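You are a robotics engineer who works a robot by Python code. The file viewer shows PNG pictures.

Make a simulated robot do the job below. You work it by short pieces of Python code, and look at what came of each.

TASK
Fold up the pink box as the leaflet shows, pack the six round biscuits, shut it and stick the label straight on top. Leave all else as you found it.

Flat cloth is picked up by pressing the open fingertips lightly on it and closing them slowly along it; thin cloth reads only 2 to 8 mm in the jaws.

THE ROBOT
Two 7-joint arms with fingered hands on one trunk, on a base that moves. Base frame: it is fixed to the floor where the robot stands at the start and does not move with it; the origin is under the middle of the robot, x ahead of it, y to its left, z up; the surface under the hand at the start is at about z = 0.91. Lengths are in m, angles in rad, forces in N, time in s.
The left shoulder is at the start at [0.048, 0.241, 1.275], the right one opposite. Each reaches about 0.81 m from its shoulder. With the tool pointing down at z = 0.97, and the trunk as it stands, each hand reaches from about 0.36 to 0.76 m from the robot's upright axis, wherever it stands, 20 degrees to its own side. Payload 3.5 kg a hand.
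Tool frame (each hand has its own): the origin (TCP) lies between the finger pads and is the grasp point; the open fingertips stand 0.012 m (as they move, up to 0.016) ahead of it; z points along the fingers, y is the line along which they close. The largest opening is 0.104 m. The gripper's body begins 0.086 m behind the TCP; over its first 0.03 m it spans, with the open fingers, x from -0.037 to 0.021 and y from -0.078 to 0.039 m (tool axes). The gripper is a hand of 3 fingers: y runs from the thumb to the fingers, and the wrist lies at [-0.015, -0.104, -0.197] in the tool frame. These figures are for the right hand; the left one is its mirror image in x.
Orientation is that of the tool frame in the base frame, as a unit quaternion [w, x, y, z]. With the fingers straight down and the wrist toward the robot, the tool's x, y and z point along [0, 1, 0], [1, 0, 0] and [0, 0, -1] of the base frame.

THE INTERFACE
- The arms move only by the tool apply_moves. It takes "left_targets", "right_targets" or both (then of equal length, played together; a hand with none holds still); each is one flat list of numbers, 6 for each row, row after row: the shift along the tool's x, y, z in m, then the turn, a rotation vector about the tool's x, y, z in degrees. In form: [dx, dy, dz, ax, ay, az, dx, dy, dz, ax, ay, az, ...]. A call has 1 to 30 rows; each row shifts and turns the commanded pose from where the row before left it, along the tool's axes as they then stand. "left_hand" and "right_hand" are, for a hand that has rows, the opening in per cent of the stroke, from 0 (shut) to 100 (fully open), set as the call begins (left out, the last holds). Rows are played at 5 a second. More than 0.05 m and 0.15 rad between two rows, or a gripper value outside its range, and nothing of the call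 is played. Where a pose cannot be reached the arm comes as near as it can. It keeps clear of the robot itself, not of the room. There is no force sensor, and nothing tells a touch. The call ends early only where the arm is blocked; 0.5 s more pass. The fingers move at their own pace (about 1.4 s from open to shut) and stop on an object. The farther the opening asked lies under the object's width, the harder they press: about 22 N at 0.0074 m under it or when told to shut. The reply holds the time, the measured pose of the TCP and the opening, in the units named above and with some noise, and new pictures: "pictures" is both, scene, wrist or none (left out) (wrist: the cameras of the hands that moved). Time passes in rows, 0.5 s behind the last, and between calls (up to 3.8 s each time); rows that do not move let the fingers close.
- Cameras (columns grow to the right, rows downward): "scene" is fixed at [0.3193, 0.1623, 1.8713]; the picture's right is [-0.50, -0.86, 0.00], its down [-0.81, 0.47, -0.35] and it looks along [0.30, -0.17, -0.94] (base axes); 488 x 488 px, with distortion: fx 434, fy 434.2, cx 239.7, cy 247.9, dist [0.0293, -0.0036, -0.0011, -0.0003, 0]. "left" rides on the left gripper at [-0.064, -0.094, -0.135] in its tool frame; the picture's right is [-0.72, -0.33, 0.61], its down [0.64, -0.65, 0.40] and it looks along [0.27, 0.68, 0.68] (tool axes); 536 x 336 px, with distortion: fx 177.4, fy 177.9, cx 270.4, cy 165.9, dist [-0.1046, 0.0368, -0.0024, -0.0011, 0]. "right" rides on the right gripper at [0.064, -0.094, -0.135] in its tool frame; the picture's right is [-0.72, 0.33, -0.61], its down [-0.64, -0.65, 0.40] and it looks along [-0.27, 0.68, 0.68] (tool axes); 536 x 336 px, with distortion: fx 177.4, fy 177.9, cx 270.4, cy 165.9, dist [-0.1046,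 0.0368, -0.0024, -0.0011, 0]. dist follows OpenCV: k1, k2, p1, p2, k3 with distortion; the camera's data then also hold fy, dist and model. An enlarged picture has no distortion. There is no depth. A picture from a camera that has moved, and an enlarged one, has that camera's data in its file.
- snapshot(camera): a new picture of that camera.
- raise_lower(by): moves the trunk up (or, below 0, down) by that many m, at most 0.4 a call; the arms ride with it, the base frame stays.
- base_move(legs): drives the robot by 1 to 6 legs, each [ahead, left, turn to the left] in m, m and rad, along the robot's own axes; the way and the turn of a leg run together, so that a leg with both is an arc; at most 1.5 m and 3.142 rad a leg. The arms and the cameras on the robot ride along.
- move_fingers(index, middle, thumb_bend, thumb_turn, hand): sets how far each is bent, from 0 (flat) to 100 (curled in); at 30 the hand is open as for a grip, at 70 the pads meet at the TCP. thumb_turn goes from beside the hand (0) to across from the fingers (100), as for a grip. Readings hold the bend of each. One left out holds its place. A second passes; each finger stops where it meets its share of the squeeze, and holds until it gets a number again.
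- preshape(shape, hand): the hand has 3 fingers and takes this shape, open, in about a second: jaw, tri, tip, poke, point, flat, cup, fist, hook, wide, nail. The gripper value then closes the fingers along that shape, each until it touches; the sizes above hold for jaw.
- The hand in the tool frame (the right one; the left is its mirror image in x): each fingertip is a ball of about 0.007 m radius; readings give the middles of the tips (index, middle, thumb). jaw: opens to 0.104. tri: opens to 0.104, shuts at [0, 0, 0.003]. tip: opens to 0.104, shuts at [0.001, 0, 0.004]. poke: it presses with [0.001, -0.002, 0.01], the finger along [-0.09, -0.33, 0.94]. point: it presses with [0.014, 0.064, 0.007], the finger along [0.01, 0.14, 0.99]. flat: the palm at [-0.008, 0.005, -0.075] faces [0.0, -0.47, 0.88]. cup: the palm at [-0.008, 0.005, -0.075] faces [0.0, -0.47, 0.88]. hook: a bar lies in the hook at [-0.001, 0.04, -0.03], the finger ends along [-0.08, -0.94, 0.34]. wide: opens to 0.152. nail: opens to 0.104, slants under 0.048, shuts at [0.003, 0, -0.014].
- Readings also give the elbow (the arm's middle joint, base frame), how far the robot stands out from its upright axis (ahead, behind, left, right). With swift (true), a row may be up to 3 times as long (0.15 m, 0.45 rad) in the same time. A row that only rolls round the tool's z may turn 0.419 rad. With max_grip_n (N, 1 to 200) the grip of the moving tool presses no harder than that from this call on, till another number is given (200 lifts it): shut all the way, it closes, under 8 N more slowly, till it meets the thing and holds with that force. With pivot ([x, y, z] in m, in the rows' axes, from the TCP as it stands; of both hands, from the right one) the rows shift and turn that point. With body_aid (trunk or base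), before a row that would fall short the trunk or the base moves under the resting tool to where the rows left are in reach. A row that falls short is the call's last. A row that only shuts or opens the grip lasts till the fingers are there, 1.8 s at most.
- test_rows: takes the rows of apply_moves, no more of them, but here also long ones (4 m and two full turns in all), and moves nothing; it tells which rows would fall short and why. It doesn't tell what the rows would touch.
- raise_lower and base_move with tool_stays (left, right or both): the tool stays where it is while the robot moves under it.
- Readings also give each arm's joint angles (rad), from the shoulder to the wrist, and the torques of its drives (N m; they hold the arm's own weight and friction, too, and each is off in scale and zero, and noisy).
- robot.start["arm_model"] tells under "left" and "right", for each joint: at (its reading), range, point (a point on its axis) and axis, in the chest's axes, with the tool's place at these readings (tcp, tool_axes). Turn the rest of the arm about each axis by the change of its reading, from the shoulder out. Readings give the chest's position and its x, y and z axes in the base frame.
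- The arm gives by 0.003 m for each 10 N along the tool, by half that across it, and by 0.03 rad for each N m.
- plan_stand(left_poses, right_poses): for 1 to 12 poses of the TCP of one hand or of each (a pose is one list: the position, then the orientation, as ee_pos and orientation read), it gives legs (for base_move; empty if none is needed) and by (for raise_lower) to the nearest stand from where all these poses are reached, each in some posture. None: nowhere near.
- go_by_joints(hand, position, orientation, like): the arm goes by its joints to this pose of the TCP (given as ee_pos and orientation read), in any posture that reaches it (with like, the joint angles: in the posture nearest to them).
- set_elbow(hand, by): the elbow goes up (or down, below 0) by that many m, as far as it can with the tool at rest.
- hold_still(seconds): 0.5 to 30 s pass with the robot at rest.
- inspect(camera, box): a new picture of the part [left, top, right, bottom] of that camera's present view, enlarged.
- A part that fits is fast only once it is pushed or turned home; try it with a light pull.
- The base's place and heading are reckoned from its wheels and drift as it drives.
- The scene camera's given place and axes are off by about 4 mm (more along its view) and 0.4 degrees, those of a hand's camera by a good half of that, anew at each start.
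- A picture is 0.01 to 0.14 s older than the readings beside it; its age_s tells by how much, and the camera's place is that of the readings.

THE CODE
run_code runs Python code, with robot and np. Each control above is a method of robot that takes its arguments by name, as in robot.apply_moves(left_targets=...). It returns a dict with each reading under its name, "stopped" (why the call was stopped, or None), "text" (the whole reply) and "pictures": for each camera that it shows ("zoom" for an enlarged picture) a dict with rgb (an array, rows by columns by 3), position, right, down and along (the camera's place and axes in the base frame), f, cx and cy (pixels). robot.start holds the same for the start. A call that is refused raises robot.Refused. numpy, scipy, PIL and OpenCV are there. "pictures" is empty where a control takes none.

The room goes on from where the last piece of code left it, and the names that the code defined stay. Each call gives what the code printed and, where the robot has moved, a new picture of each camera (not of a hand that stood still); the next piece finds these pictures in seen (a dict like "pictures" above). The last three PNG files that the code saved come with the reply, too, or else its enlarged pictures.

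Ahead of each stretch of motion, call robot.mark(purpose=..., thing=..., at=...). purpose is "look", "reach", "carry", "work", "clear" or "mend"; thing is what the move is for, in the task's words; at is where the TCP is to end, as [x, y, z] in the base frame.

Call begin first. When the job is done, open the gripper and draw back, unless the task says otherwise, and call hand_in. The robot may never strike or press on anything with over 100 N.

Request:
begin()

```text
The code runs in /workdir/runs/start0.
clock: 0.0
left_ee_pos: [0.3815, 0.2718, 1.031]
left_orientation: [0.001, 0.707, 0.707, 0.0]
left_grip_width: 0.1037
left_shape: jaw
left_bend: [30.0, 30.0, 30.0, 97.0]
left_fingertips: [[-0.0058, 0.0577, 0.0022], [0.0113, 0.0588, 0.0041], [0.0008, -0.0592, 0.0024]]
left_joint angles: [0.25, 0.567, -0.031, 2.499, 0.51, -1.895, 0.489]
left_joint torques: [5.95, 3.66, 3.53, 1.23, -0.33, 0.74, 0.21]
left_elbow: [0.119, 0.4017, 1.0284]
right_ee_pos: [0.4621, -0.0976, 1.0257]
right_orientation: [-0.001, 0.707, 0.707, 0.001]
right_grip_width: 0.1036
right_shape: jaw
right_bend: [30.0, 30.0, 30.0, 97.0]
right_fingertips: [[0.006, 0.0579, 0.0029], [-0.0112, 0.0593, 0.0039], [0.0001, -0.0588, 0.0018]]
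right_joint angles: [0.656, 0.185, -0.616, 2.101, 0.119, -1.937, 0.674]
right_joint torques: [12.62, -1.1, 1.92, 2.85, -0.17, 0.34, 0.06]
right_elbow: [0.2305, -0.2797, 1.0369]
trunk travel left (down, up): [-0.371, 0.383]
robot x, y, heading: [0.0013, 0.0, 0.003]
stands out: [0.538, 0.24, 0.472, 0.347]
chest position: [0.0275, -0.0005, 1.2765]
chest axes: [[0.997, 0.0, -0.0779], [0.0, 1.0, 0.0], [0.0779, 0.0, 0.997]]
at 0 s; pictures: scene, right, left
```

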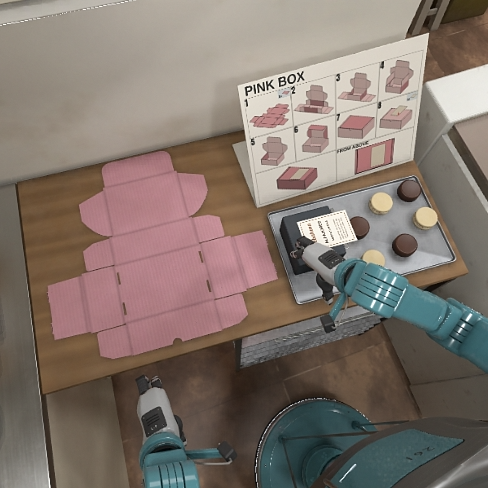

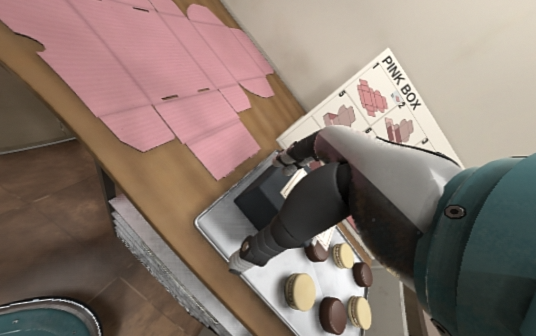

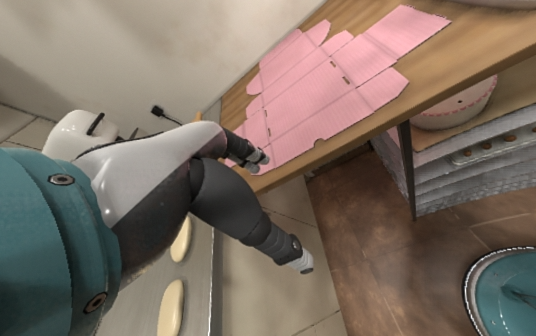

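```python
import numpy as np, cv2
from PIL import Image
print(robot.start.keys())
print({k:(v if k!='rgb' else v.shape) for k,v in robot.start['pictures']['scene'].items()})
def insp(cam, box, name):
    r = robot.inspect(camera=cam, box=box)
    p = r['pictures']['zoom']
    Image.fromarray(p['rgb']).save(name)
    print(name, {k:(v if k!='rgb' else v.shape) for k,v in p.items()})
    return p
z1 = insp('scene',[232,30,435,210],'a.png')
z2 = insp('scene',[30,130,290,390],'b.png')
z3 = insp('scene',[260,160,470,320],'c.png')
```

```text
dict_keys(['stopped', 'text', 'clock', 'left_ee_pos', 'left_orientation', 'left_grip_width', 'left_shape', 'left_bend', 'left_fingertips', 'left_joint angles', 'left_joint torques', 'left_elbow', 'right_ee_pos', 'right_orientation', 'right_grip_width', 'right_shape', 'right_bend', 'right_fingertips', 'right_joint angles', 'right_joint torques', 'right_elbow', 'trunk travel left (down, up)', 'robot x, y, heading', 'stands out', 'chest position', 'chest axes', 'pictures', 'arm_model'])
{'position': array([0.3193, 0.1623, 1.8713]), 'right': array([-0.5042, -0.8636,  0.    ]), 'down': array([-0.81  ,  0.473 , -0.3468]), 'along': array([ 0.2994, -0.1748, -0.938 ]), 'f': 434.0, 'cx': 239.7, 'cy': 247.9, 'fy': 434.2, 'dist': array([ 0.0293, -0.0036, -0.0011, -0.0003,  0.    ]), 'model': 'radial', 'age_s': 0.032, 'rgb': (488, 488, 3)}
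a.png {'position': array([0.3193, 0.1623, 1.8713]), 'right': array([-0.5042, -0.8636,  0.    ]), 'down': array([-0.81  ,  0.473 , -0.3468]), 'along': array([ 0.2994, -0.1748, -0.938 ]), 'f': 1049.0, 'cx': 18.5, 'cy': 550.3, 'age_s': 0.032, 'rgb': (488, 488, 3)}
b.png {'position': array([0.3193, 0.1623, 1.8713]), 'right': array([-0.5042, -0.8636,  0.    ]), 'down': array([-0.81  ,  0.473 , -0.3468]), 'along': array([ 0.2994, -0.1748, -0.938 ]), 'f': 817.1, 'cx': 392.6, 'cy': 221.0, 'age_s': 0.032, 'rgb': (488, 488, 3)}
c.png {'position': array([0.3193, 0.1623, 1.8713]), 'right': array([-0.5042, -0.8636,  0.    ]), 'down': array([-0.81  ,  0.473 , -0.3468]), 'along': array([ 0.2994, -0.1748, -0.938 ]), 'f': 1016.7, 'cx': -47.6, 'cy': 262.3, 'age_s': 0.032, 'rgb': (488, 488, 3)}
at 0 s; pictures: a.png, b.png, c.png
```

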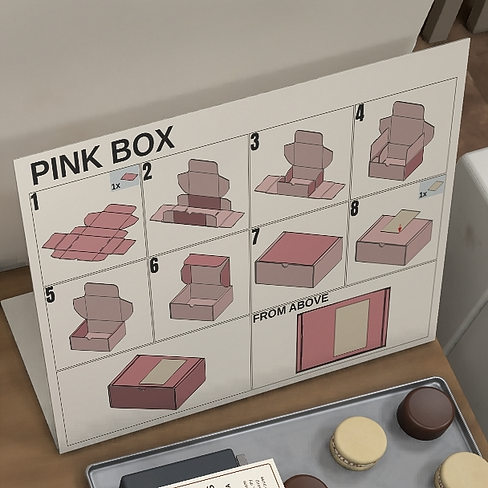

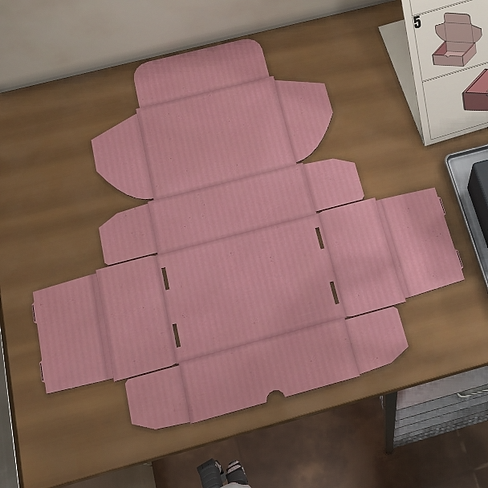

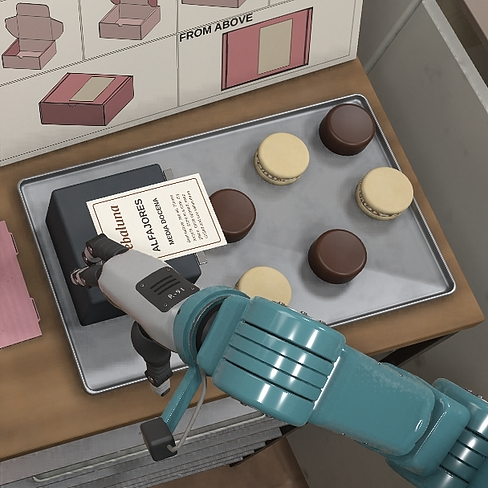

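```python
def tile(boxes, name, cam='scene', cols=2):
    ims=[]
    for b in boxes:
        ims.append(robot.inspect(camera=cam, box=b)['pictures']['zoom']['rgb'])
    while len(ims)%cols: ims.append(np.zeros_like(ims[0]))
    rows=[np.hstack(ims[i:i+cols]) for i in range(0,len(ims),cols)]
    Image.fromarray(np.vstack(rows)).save(name)
tile([[243,85,299,141],[287,76,343,132],[330,66,386,122],[373,55,429,111]],'a.png')
tile([[245,122,301,178],[287,113,343,169],[328,100,384,156],[370,88,426,144]],'b.png')
tile([[265,150,329,214],[342,128,406,192],[290,195,366,271],[280,200,330,250]],'c.png')
```

```text
at 0 s; pictures: a.png, b.png, c.png
```

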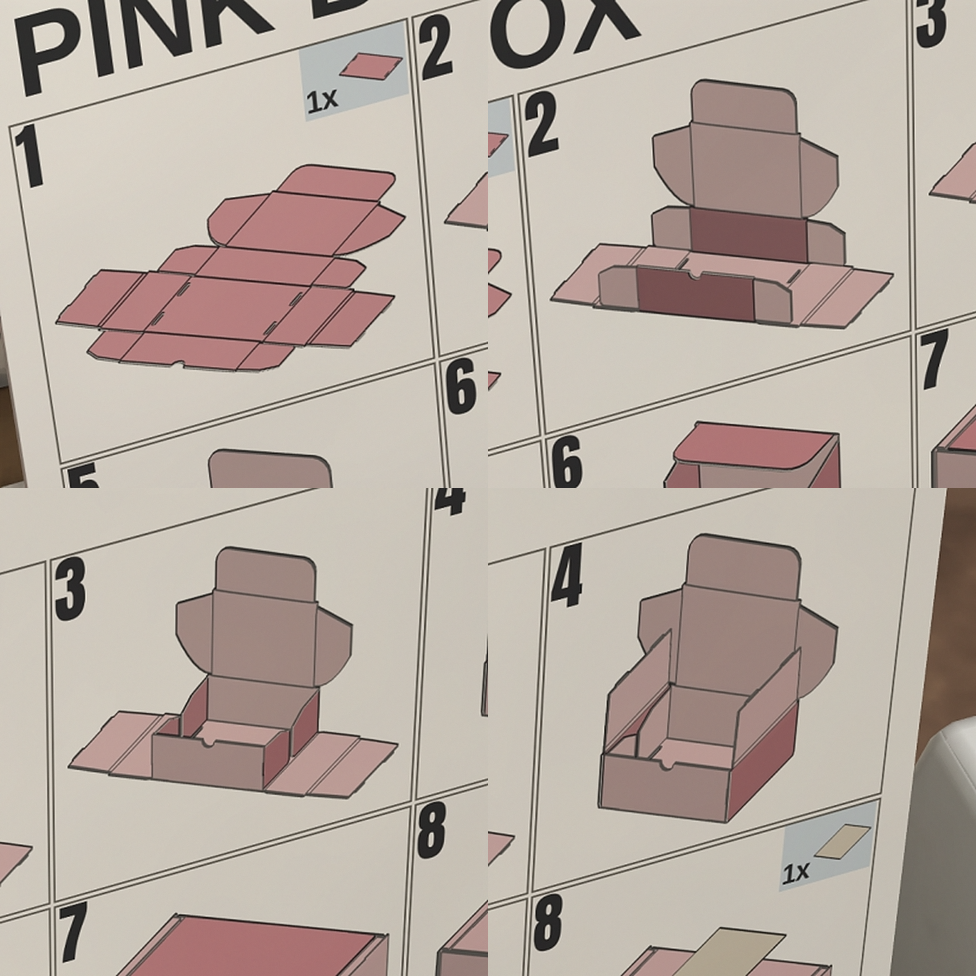

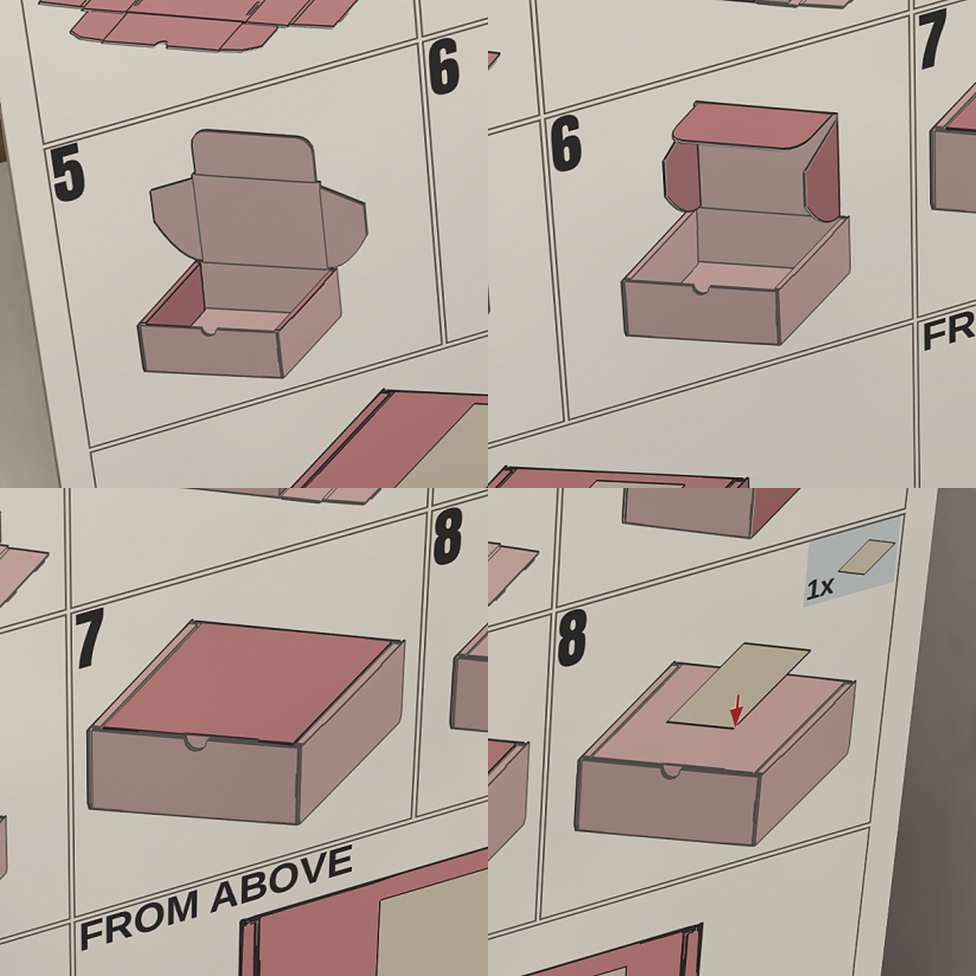

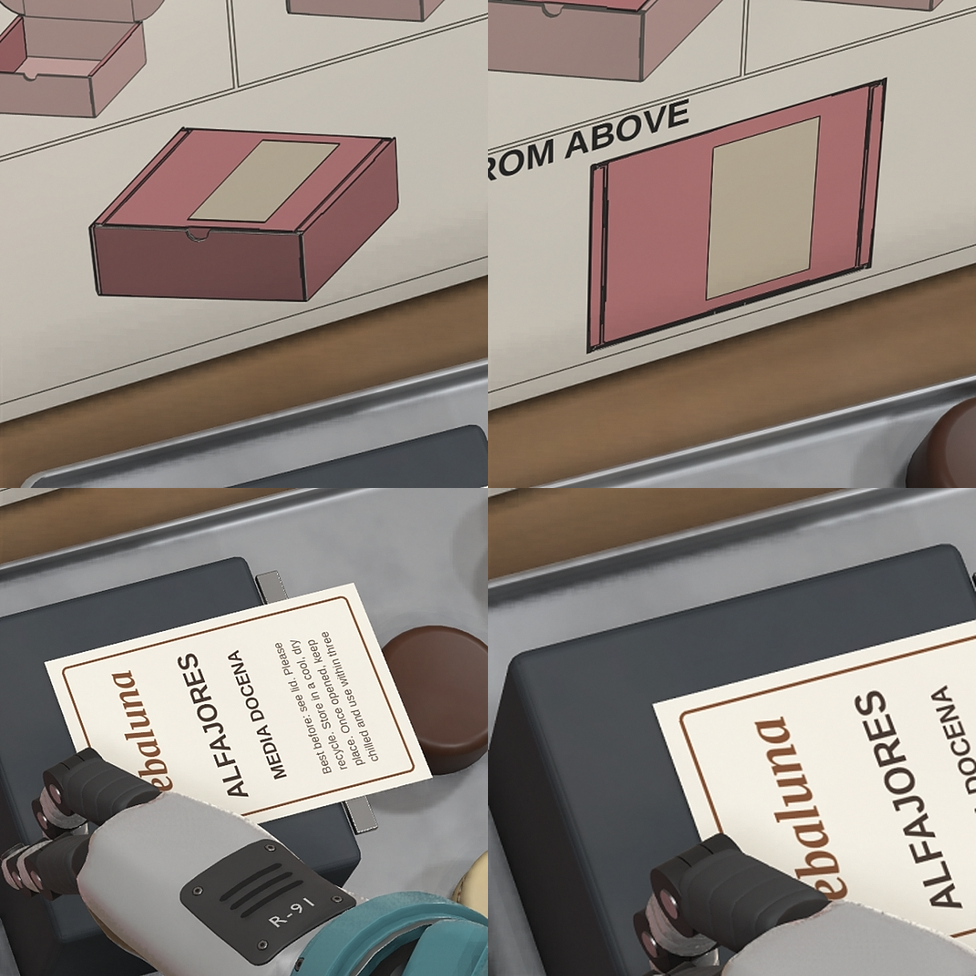

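```python
from scipy.spatial.transform import Rotation as Rot
def proj(p, P):
    P=np.atleast_2d(np.asarray(P,float)); d=P-p['position']
    x=d@p['right']; y=d@p['down']; z=d@p['along']
    x=x/z; y=y/z
    if 'dist' in p and p['dist'] is not None:
        k1,k2,p1,p2,k3=p['dist']; r2=x*x+y*y
        rad=1+k1*r2+k2*r2*r2+k3*r2**3
        x,y = x*rad+2*p1*x*y+p2*(r2+2*x*x), y*rad+p1*(r2+2*y*y)+2*p2*x*y
    u=np.stack([p['f']*x+p['cx'], p.get('fy',p['f'])*y+p['cy']],-1)
    u[z<=0.001]=-1e4
    return u
def ray(p,u,v):
    if 'dist' in p and p['dist'] is not None:
        K=np.array([[p['f'],0,p['cx']],[0,p.get('fy',p['f']),p['cy']],[0,0,1]])
        x,y=cv2.undistortPointsIter(np.array([[[u,v]]],float),K,np.array(p['dist']),None,None,(3,100,1e-9))[0,0]
    else:
        x=(u-p['cx'])/p['f']; y=(v-p['cy'])/p['f']
    d=p['right']*x+p['down']*y+p['along']
    return np.array(p['position']), d/np.linalg.norm(d)
def onz(p,u,v,z):
    o,d=ray(p,u,v); return o+d*(z-o[2])/d[2]
def tri(obs):
    A=np.zeros((3,3)); b=np.zeros(3); rs=[]
    for p,u,v in obs:
        o,d=ray(p,u,v); M=np.eye(3)-np.outer(d,d); A+=M; b+=M@o; rs.append((o,M))
    X=np.linalg.solve(A,b)
    return X,[round(float(np.linalg.norm(M@(X-o))),4) for o,M in rs]
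def ortho(p,z,xr,yr,res=0.001):
    # image up = +x, image right = -y
    xs=np.arange(xr[1],xr[0],-res); ys=np.arange(yr[1],yr[0],-res)
    X,Y=np.meshgrid(xs,ys,indexing='ij')
    uv=proj(p,np.stack([X.ravel(),Y.ravel(),np.full(X.size,z)],-1)).reshape(X.shape+(2,)).astype(np.float32)
    return cv2.remap(p['rgb'],uv[...,0],uv[...,1],cv2.INTER_CUBIC)
def save(a,n): Image.fromarray(a).save(n)
np.set_printoptions(precision=4,suppress=True,linewidth=160)
S0=robot.start['pictures']
save(ortho(S0['scene'],0.91,(0.2,1.1),(-0.5,0.6)),'a.png')
zr=insp('right',[0,0,290,200],'b.png')
zl=insp('left',[220,0,460,190],'c.png')
```

```text
b.png {'position': array([ 0.368 , -0.0339,  1.1622]), 'right': array([ 0.3279, -0.7192,  0.6126]), 'down': array([-0.6529, -0.6412, -0.4032]), 'along': array([ 0.6828, -0.2678, -0.6798]), 'f': 276.7, 'cx': 468.3, 'cy': 275.4, 'age_s': 0.041, 'rgb': (332, 536, 3)}
c.png {'position': array([0.287 , 0.2071, 1.1667]), 'right': array([-0.3249, -0.7193, -0.6141]), 'down': array([-0.6531,  0.6403, -0.4044]), 'along': array([ 0.6841,  0.2696, -0.6777]), 'f': 288.9, 'cx': 143.9, 'cy': 288.2, 'age_s': 0.023, 'rgb': (332, 536, 3)}
at 0 s; pictures: a.png, b.png, c.png
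```

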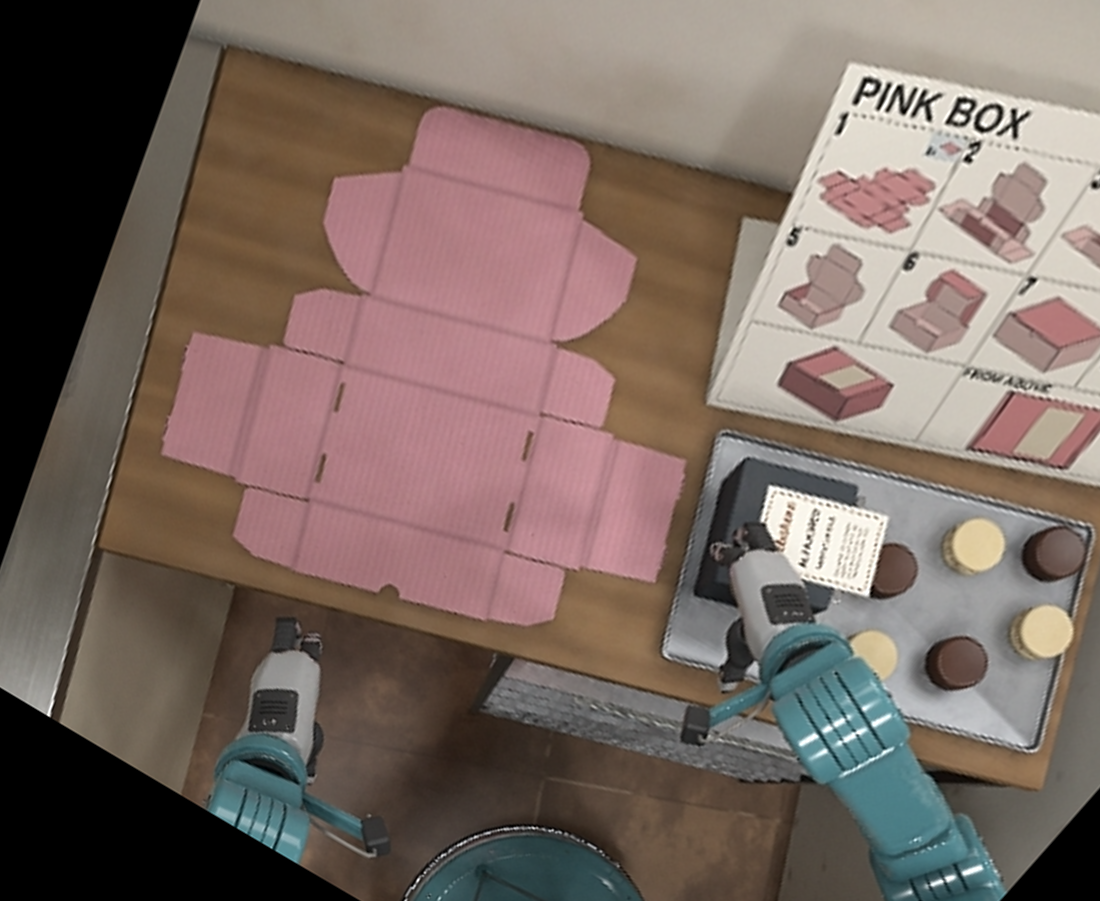

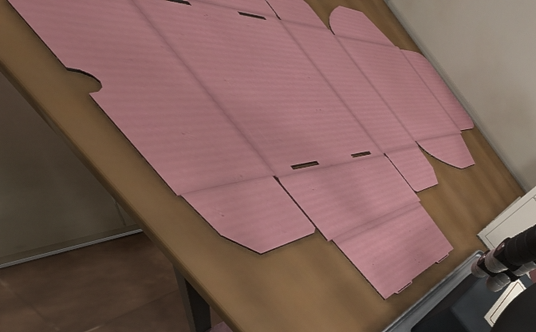

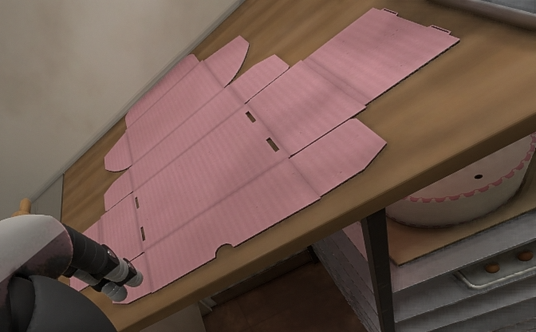

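```python
print(tri([(z2,335,292.5),(zr,305,165),(zl,272,145)]))
print(tri([(z2,320,238),(zr,361,154),(zl,250,117)]))
print(tri([(z2,176,335),(zl,142.5,233)]))
print(tri([(z2,166,278),(zl,137,202),(zr,252,15)]))
print(tri([(z2,464,280),(zr,386,299),(zl,460,39)]))
print(tri([(z2,436,187),(zr,454,248),(zl,373,8)]))
def mosaic(z,xr,yr,res,boxes,frame=None):
    xs=np.arange(xr[1],xr[0],-res); ys=np.arange(yr[1],yr[0],-res)
    X,Y=np.meshgrid(xs,ys,indexing='ij')
    P=np.stack([X.ravel(),Y.ravel(),np.full(X.size,z)],-1)
    if frame is not None: P=frame(P)
    out=np.zeros(X.shape+(3,),np.uint8)
    for b in boxes:
        p=robot.inspect(camera='scene',box=b)['pictures']['zoom'] if not isinstance(b,dict) else b
        uv=proj(p,P).reshape(X.shape+(2,)).astype(np.float32)
        im=cv2.remap(p['rgb'],uv[...,0],uv[...,1],cv2.INTER_CUBIC)
        h,w=p['rgb'].shape[:2]
        m=(uv[...,0]>2)&(uv[...,0]<w-3)&(uv[...,1]>2)&(uv[...,1]<h-3)
        out[m]=im[m]
    return out
tiles0=[robot.inspect(camera='scene',box=[x,y,x+100,y+100])['pictures']['zoom'] for x in (10,100,190,280,370) for y in (120,210,300)]
save(mosaic(0.912,(0.42,1.05),(-0.15,0.5),0.0006,tiles0),'a.png')
```

```text
(array([0.5811, 0.0855, 0.9115]), [0.0049, 0.002, 0.0031])
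(array([0.6515, 0.0672, 0.9124]), [0.0055, 0.0025, 0.0032])
(array([0.6305, 0.275 , 0.9134]), [0.004, 0.004])
(array([0.7018, 0.2554, 0.9123]), [0.0044, 0.0035, 0.0011])
(array([ 0.5131, -0.0592,  0.9151]), [0.007, 0.0046, 0.0032])
(array([ 0.6352, -0.0919,  0.9149]), [0.0055, 0.0035, 0.0029])
at 0 s; pictures: a.png
```

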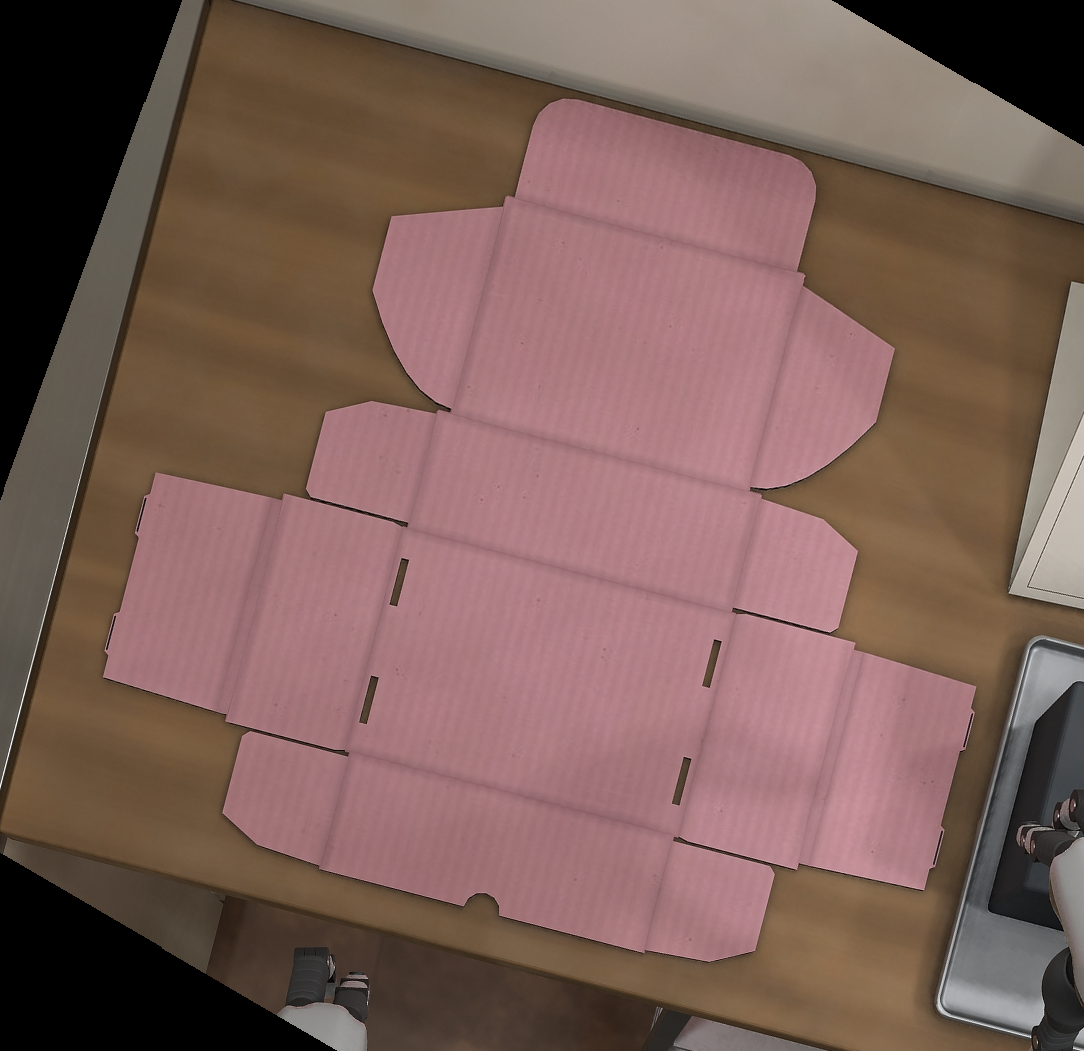

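```python
from PIL import ImageDraw
class Fr:
    # box frame: u right, v away from robot, w up from table
    def __init__(s,x,y,deg,z=0.91):
        s.o=np.array([x,y,z]); a=np.radians(deg); s.deg=deg
        s.R=np.array([[np.sin(a),np.cos(a),0],[-np.cos(a),np.sin(a),0],[0,0,1]])
    def w(s,p): return np.asarray(p,float)@s.R.T+s.o
    def b(s,P): return (np.asarray(P,float)-s.o)@s.R
    def dw(s,d): return np.asarray(d,float)@s.R.T
    def db(s,d): return np.asarray(d,float)@s.R
BS=Fr(0.6411,0.1757,-14.5)
def topview(F,pics,w,ur,vr,res=0.0005,grid=0.05):
    us=np.arange(ur[0],ur[1],res); vs=np.arange(vr[1],vr[0],-res)
    V,U=np.meshgrid(vs,us,indexing='ij')
    P=F.w(np.stack([U.ravel(),V.ravel(),np.full(U.size,w)],-1))
    out=np.zeros(U.shape+(3,),np.uint8)
    for p in pics:
        uv=proj(p,P).reshape(U.shape+(2,)).astype(np.float32)
        im=cv2.remap(p['rgb'],uv[...,0],uv[...,1],cv2.INTER_CUBIC)
        h,ww=p['rgb'].shape[:2]
        m=(uv[...,0]>2)&(uv[...,0]<ww-3)&(uv[...,1]>2)&(uv[...,1]<h-3)
        out[m]=im[m]
    if grid:
        I=Image.fromarray(out); d=ImageDraw.Draw(I)
        for u in np.arange(np.ceil(ur[0]/grid-1e-6)*grid,ur[1],grid):
            x=(u-ur[0])/res; d.text((x+2,2),'%d'%round(u*1000),fill=(255,255,0))
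            for v in np.arange(np.ceil(vr[0]/grid-1e-6)*grid,vr[1],grid):
                y=(vr[1]-v)/res; d.line([x-3,y,x+3,y],fill=(0,255,255)); d.line([x,y-3,x,y+3],fill=(0,255,255))
        for v in np.arange(np.ceil(vr[0]/grid-1e-6)*grid,vr[1],grid):
            d.text((2,(vr[1]-v)/res),'%d'%round(v*1000),fill=(255,255,0))
        out=np.array(I)
    return out
save(topview(BS,tiles0,0.002,(-0.3,0.3),(-0.2,0.4)),'a.png')
save(topview(BS,tiles0,0.002,(0.2,0.8),(-0.2,0.4)),'b.png')
print(robot.start['arm_model'])
```

```text
{'left': {'at': [0.24923, 0.56653, -0.03124, 2.49931, 0.51016, -1.89508, 0.48939], 'range': [[-1.15192, 2.96706], [-0.40143, 2.56563], [-2.56563, 2.56563], [0.03491, 2.51327], [-2.86234, 2.86234], [-2.00713, 2.00713], [-3.00197, 3.00197]], 'point': [[0.02, 0.1735, 0.0], [0.02, 0.2405, 0.0], [0.0388, 0.2891, -0.074], [0.1107, 0.4016, -0.24], [0.1738, 0.3706, -0.1781], [0.2525, 0.2862, -0.0281], [0.2889, 0.2862, -0.0693]], 'axis': [[0.0, -1.0, 0.0], [0.9691, 0.0, 0.2467], [-0.2082, -0.5367, 0.8177], [0.1021, -0.8433, -0.5276], [-0.4159, 0.4456, -0.7927], [-0.3522, -0.8826, -0.3113], [-0.6622, -0.0001, 0.7493]], 'slides': [False, False, False, False, False, False, False], 'tcp': [0.372, 0.2711, -0.2166], 'tool_axes': [[-0.0001, 1.0, 0.0], [0.997, 0.0001, 0.0779], [0.0779, 0.0, -0.997]]}, 'right': {'at': [0.65642, 0.18413, -0.61628, 2.10155, 0.11868, -1.93732, 0.67352], 'range': [[-1.15192, 2.96706], [-0.40143, 2.56563], [-2.56563, 2.56563], [0.03491, 2.51327], [-2.86234, 2.86234], [-2.00713, 2.00713], [-3.00197, 3.00197]], 'point': [[0.02, -0.1735, 0.0], [0.02, -0.2405, 0.0], [0.0743, -0.2571, -0.0705], [0.2214, -0.2794, -0.223], [0.2742, -0.2238, -0.1693], [0.3328, -0.1134, -0.0271], [0.3692, -0.1134, -0.0683]], 'axis': [[0.0, -1.0, 0.0], [-0.7921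, 0.0, -0.6103], [0.6, -0.1831, -0.7787], [0.3667, -0.8022, 0.4712], [0.3095, 0.5828, 0.7514], [0.4681, -0.7812, 0.4131], [0.6619, 0.0001, -0.7496]], 'slides': [False, False, False, False, False, False, False], 'tcp': [0.4522, -0.0983, -0.2156], 'tool_axes': [[-0.0006, 1.0, -0.0003], [0.997, 0.0006, 0.0775], [0.0775, -0.0003, -0.997]]}}
at 0 s; pictures: a.png, b.png
```

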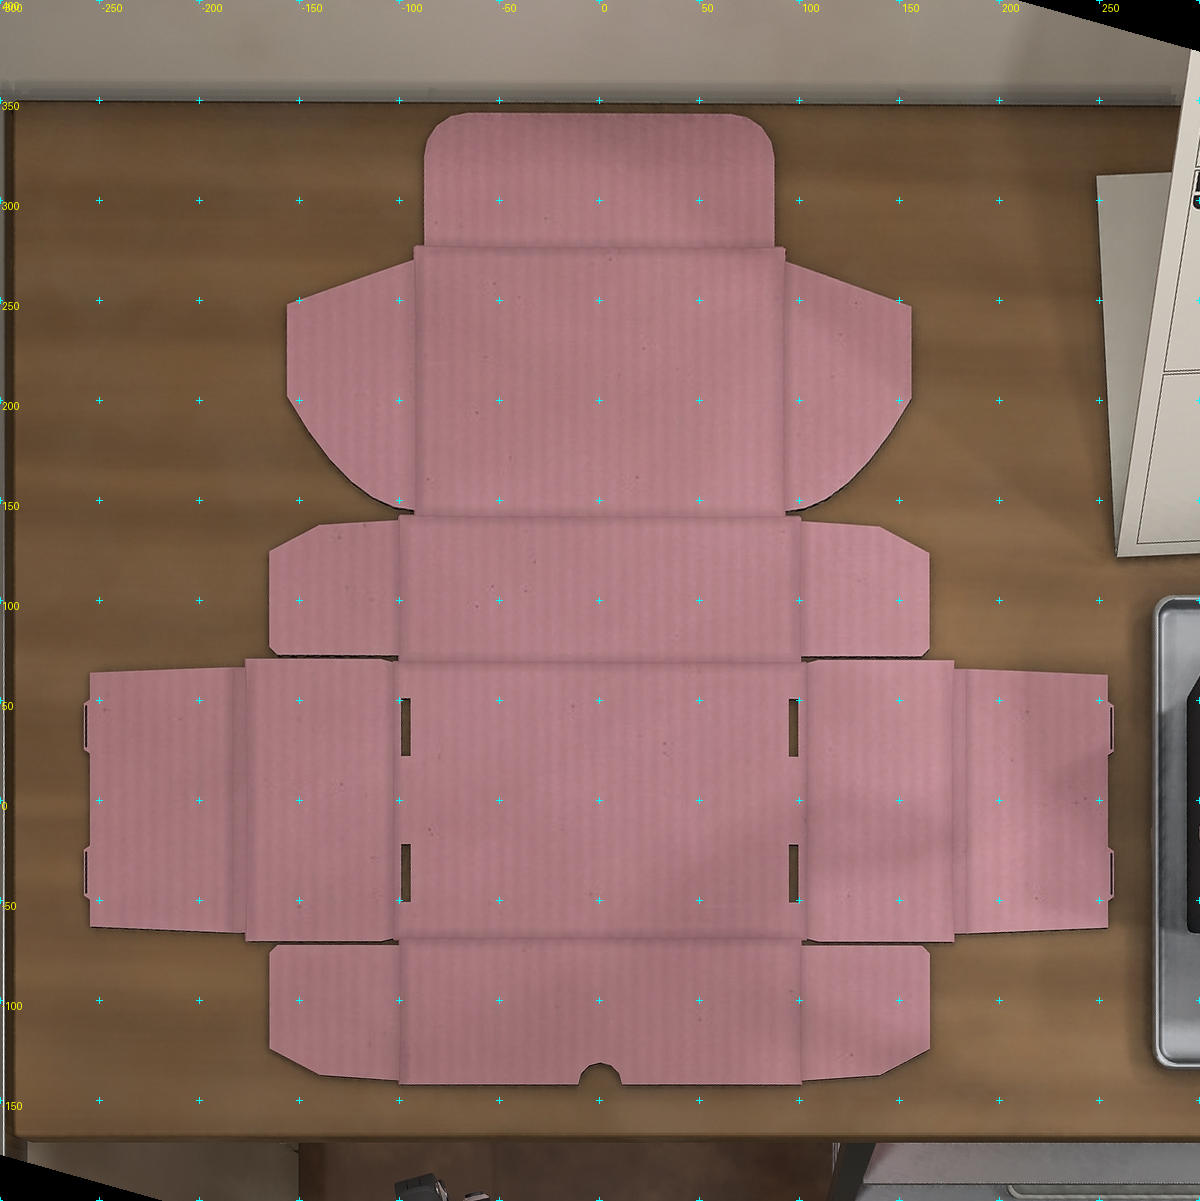

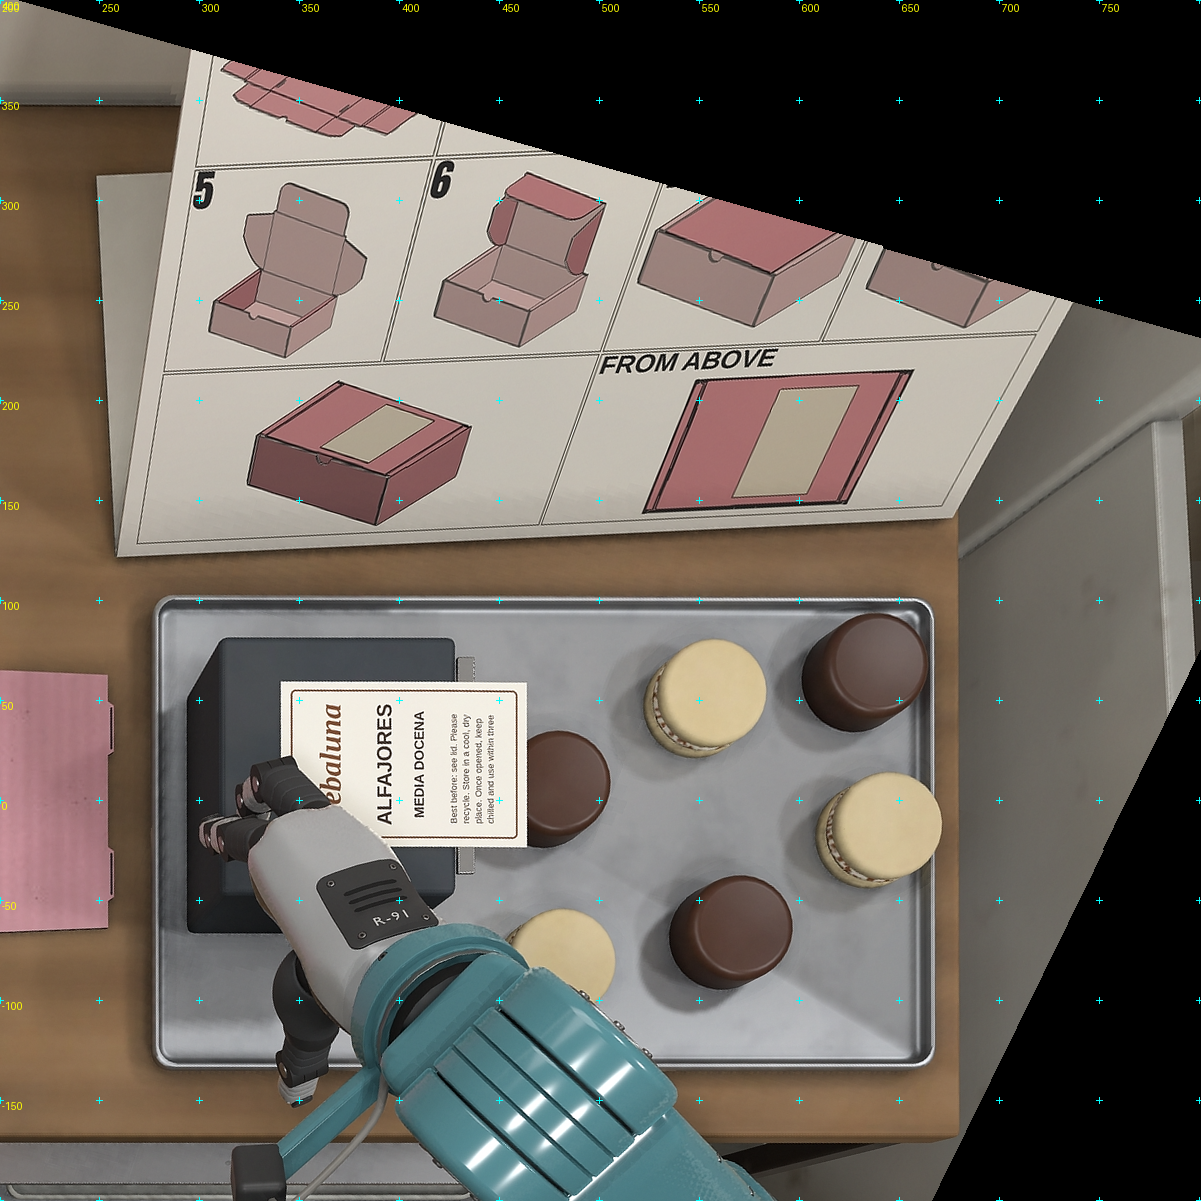

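```python
tile([[190,130,280,190],[85,100,175,160],[215,70,295,125],[0,10,90,70]],'a.png',cam='right')
tile([[380,0,460,50],[345,55,425,110],[280,120,360,175],[240,10,350,90]],'b.png',cam='left')
tile([[250,225,290,285],[35,280,85,345],[185,240,225,300],[0,300,188,488]],'c.png',cam='scene')
```

```text
at 0 s; pictures: a.png, b.png, c.png
```

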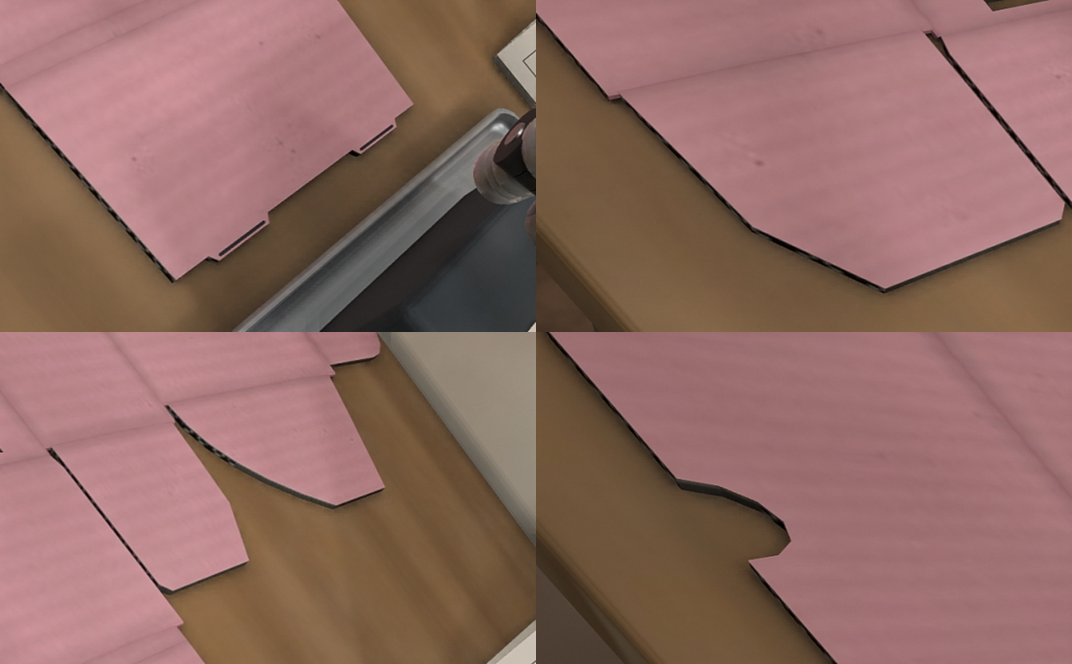

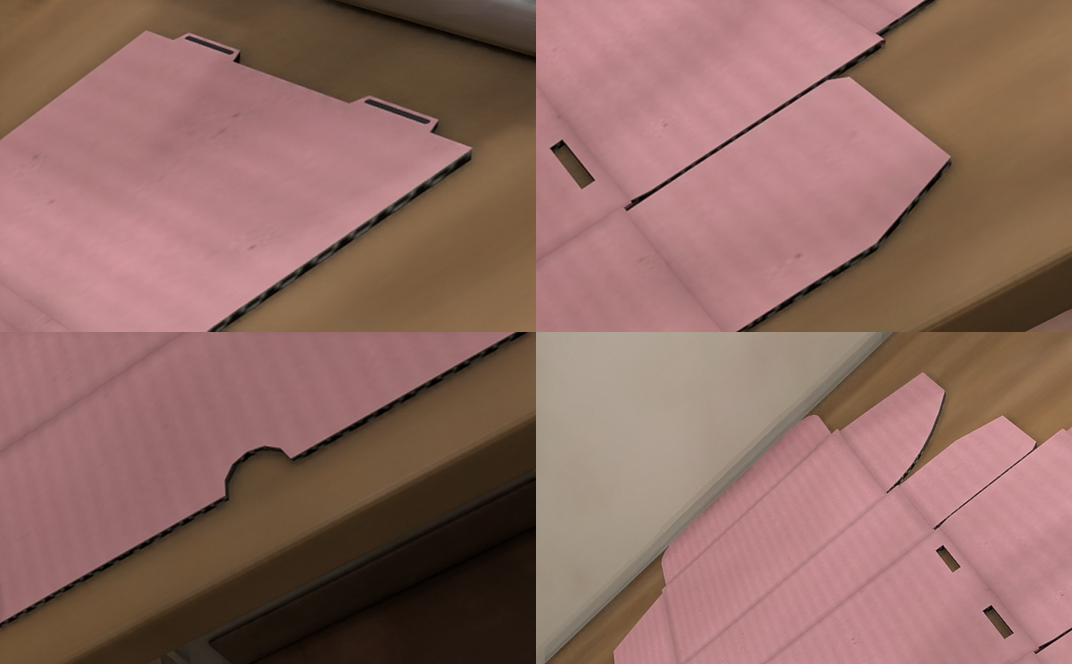

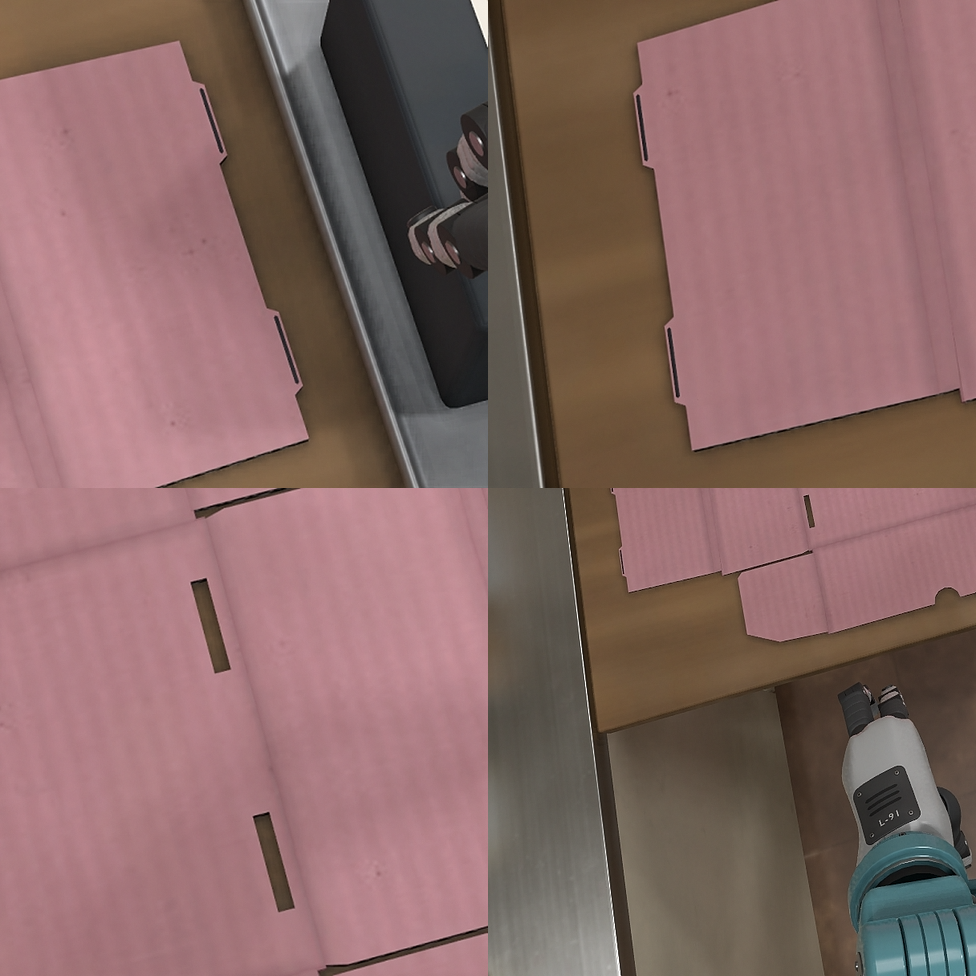

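```python
tile([[0,60,280,336],[120,190,300,336],[225,135,285,185],[265,225,325,285]],'a.png',cam='left')
tile([[215,220,285,290],[265,125,335,180],[0,150,250,336],[330,200,450,336]],'b.png',cam='right')
ps=S0['scene']
print('robot',BS.b([0,0,0]))
for uv in [(112,376),(125,470)]: print('panel foot',BS.b(onz(ps,*uv,0.0)))
for uv in [(40,400),(50,480)]: print('counter edge',BS.b(onz(ps,*uv,0.9)))
for uv in [(310,398),(256,460)]: print('base rim',onz(ps,*uv,0.15),onz(ps,*uv,0.3))
pl=S0['left']
for uv in [(183,240),(170,305),(90,130)]: print('dough',BS.b(onz(pl,*uv,0.92)))
```

```text
robot [ 0.3306 -0.5767 -0.91  ]
panel foot [-0.3789 -0.0419 -0.91  ]
panel foot [-0.3892 -0.3979 -0.91  ]
counter edge [-0.304  -0.1762 -0.01  ]
counter edge [-0.3016 -0.3309 -0.01  ]
base rim [ 0.2196 -0.0838  0.15  ] [ 0.2283 -0.0624  0.3   ]
base rim [0.1433 0.1977 0.15  ] [0.1587 0.1946 0.3   ]
dough [-0.4135 -0.2047  0.01  ]
dough [-0.4354 -0.3484  0.01  ]
dough [ 3.7516 -3.193   0.01  ]
at 0 s; pictures: a.png, b.png
```

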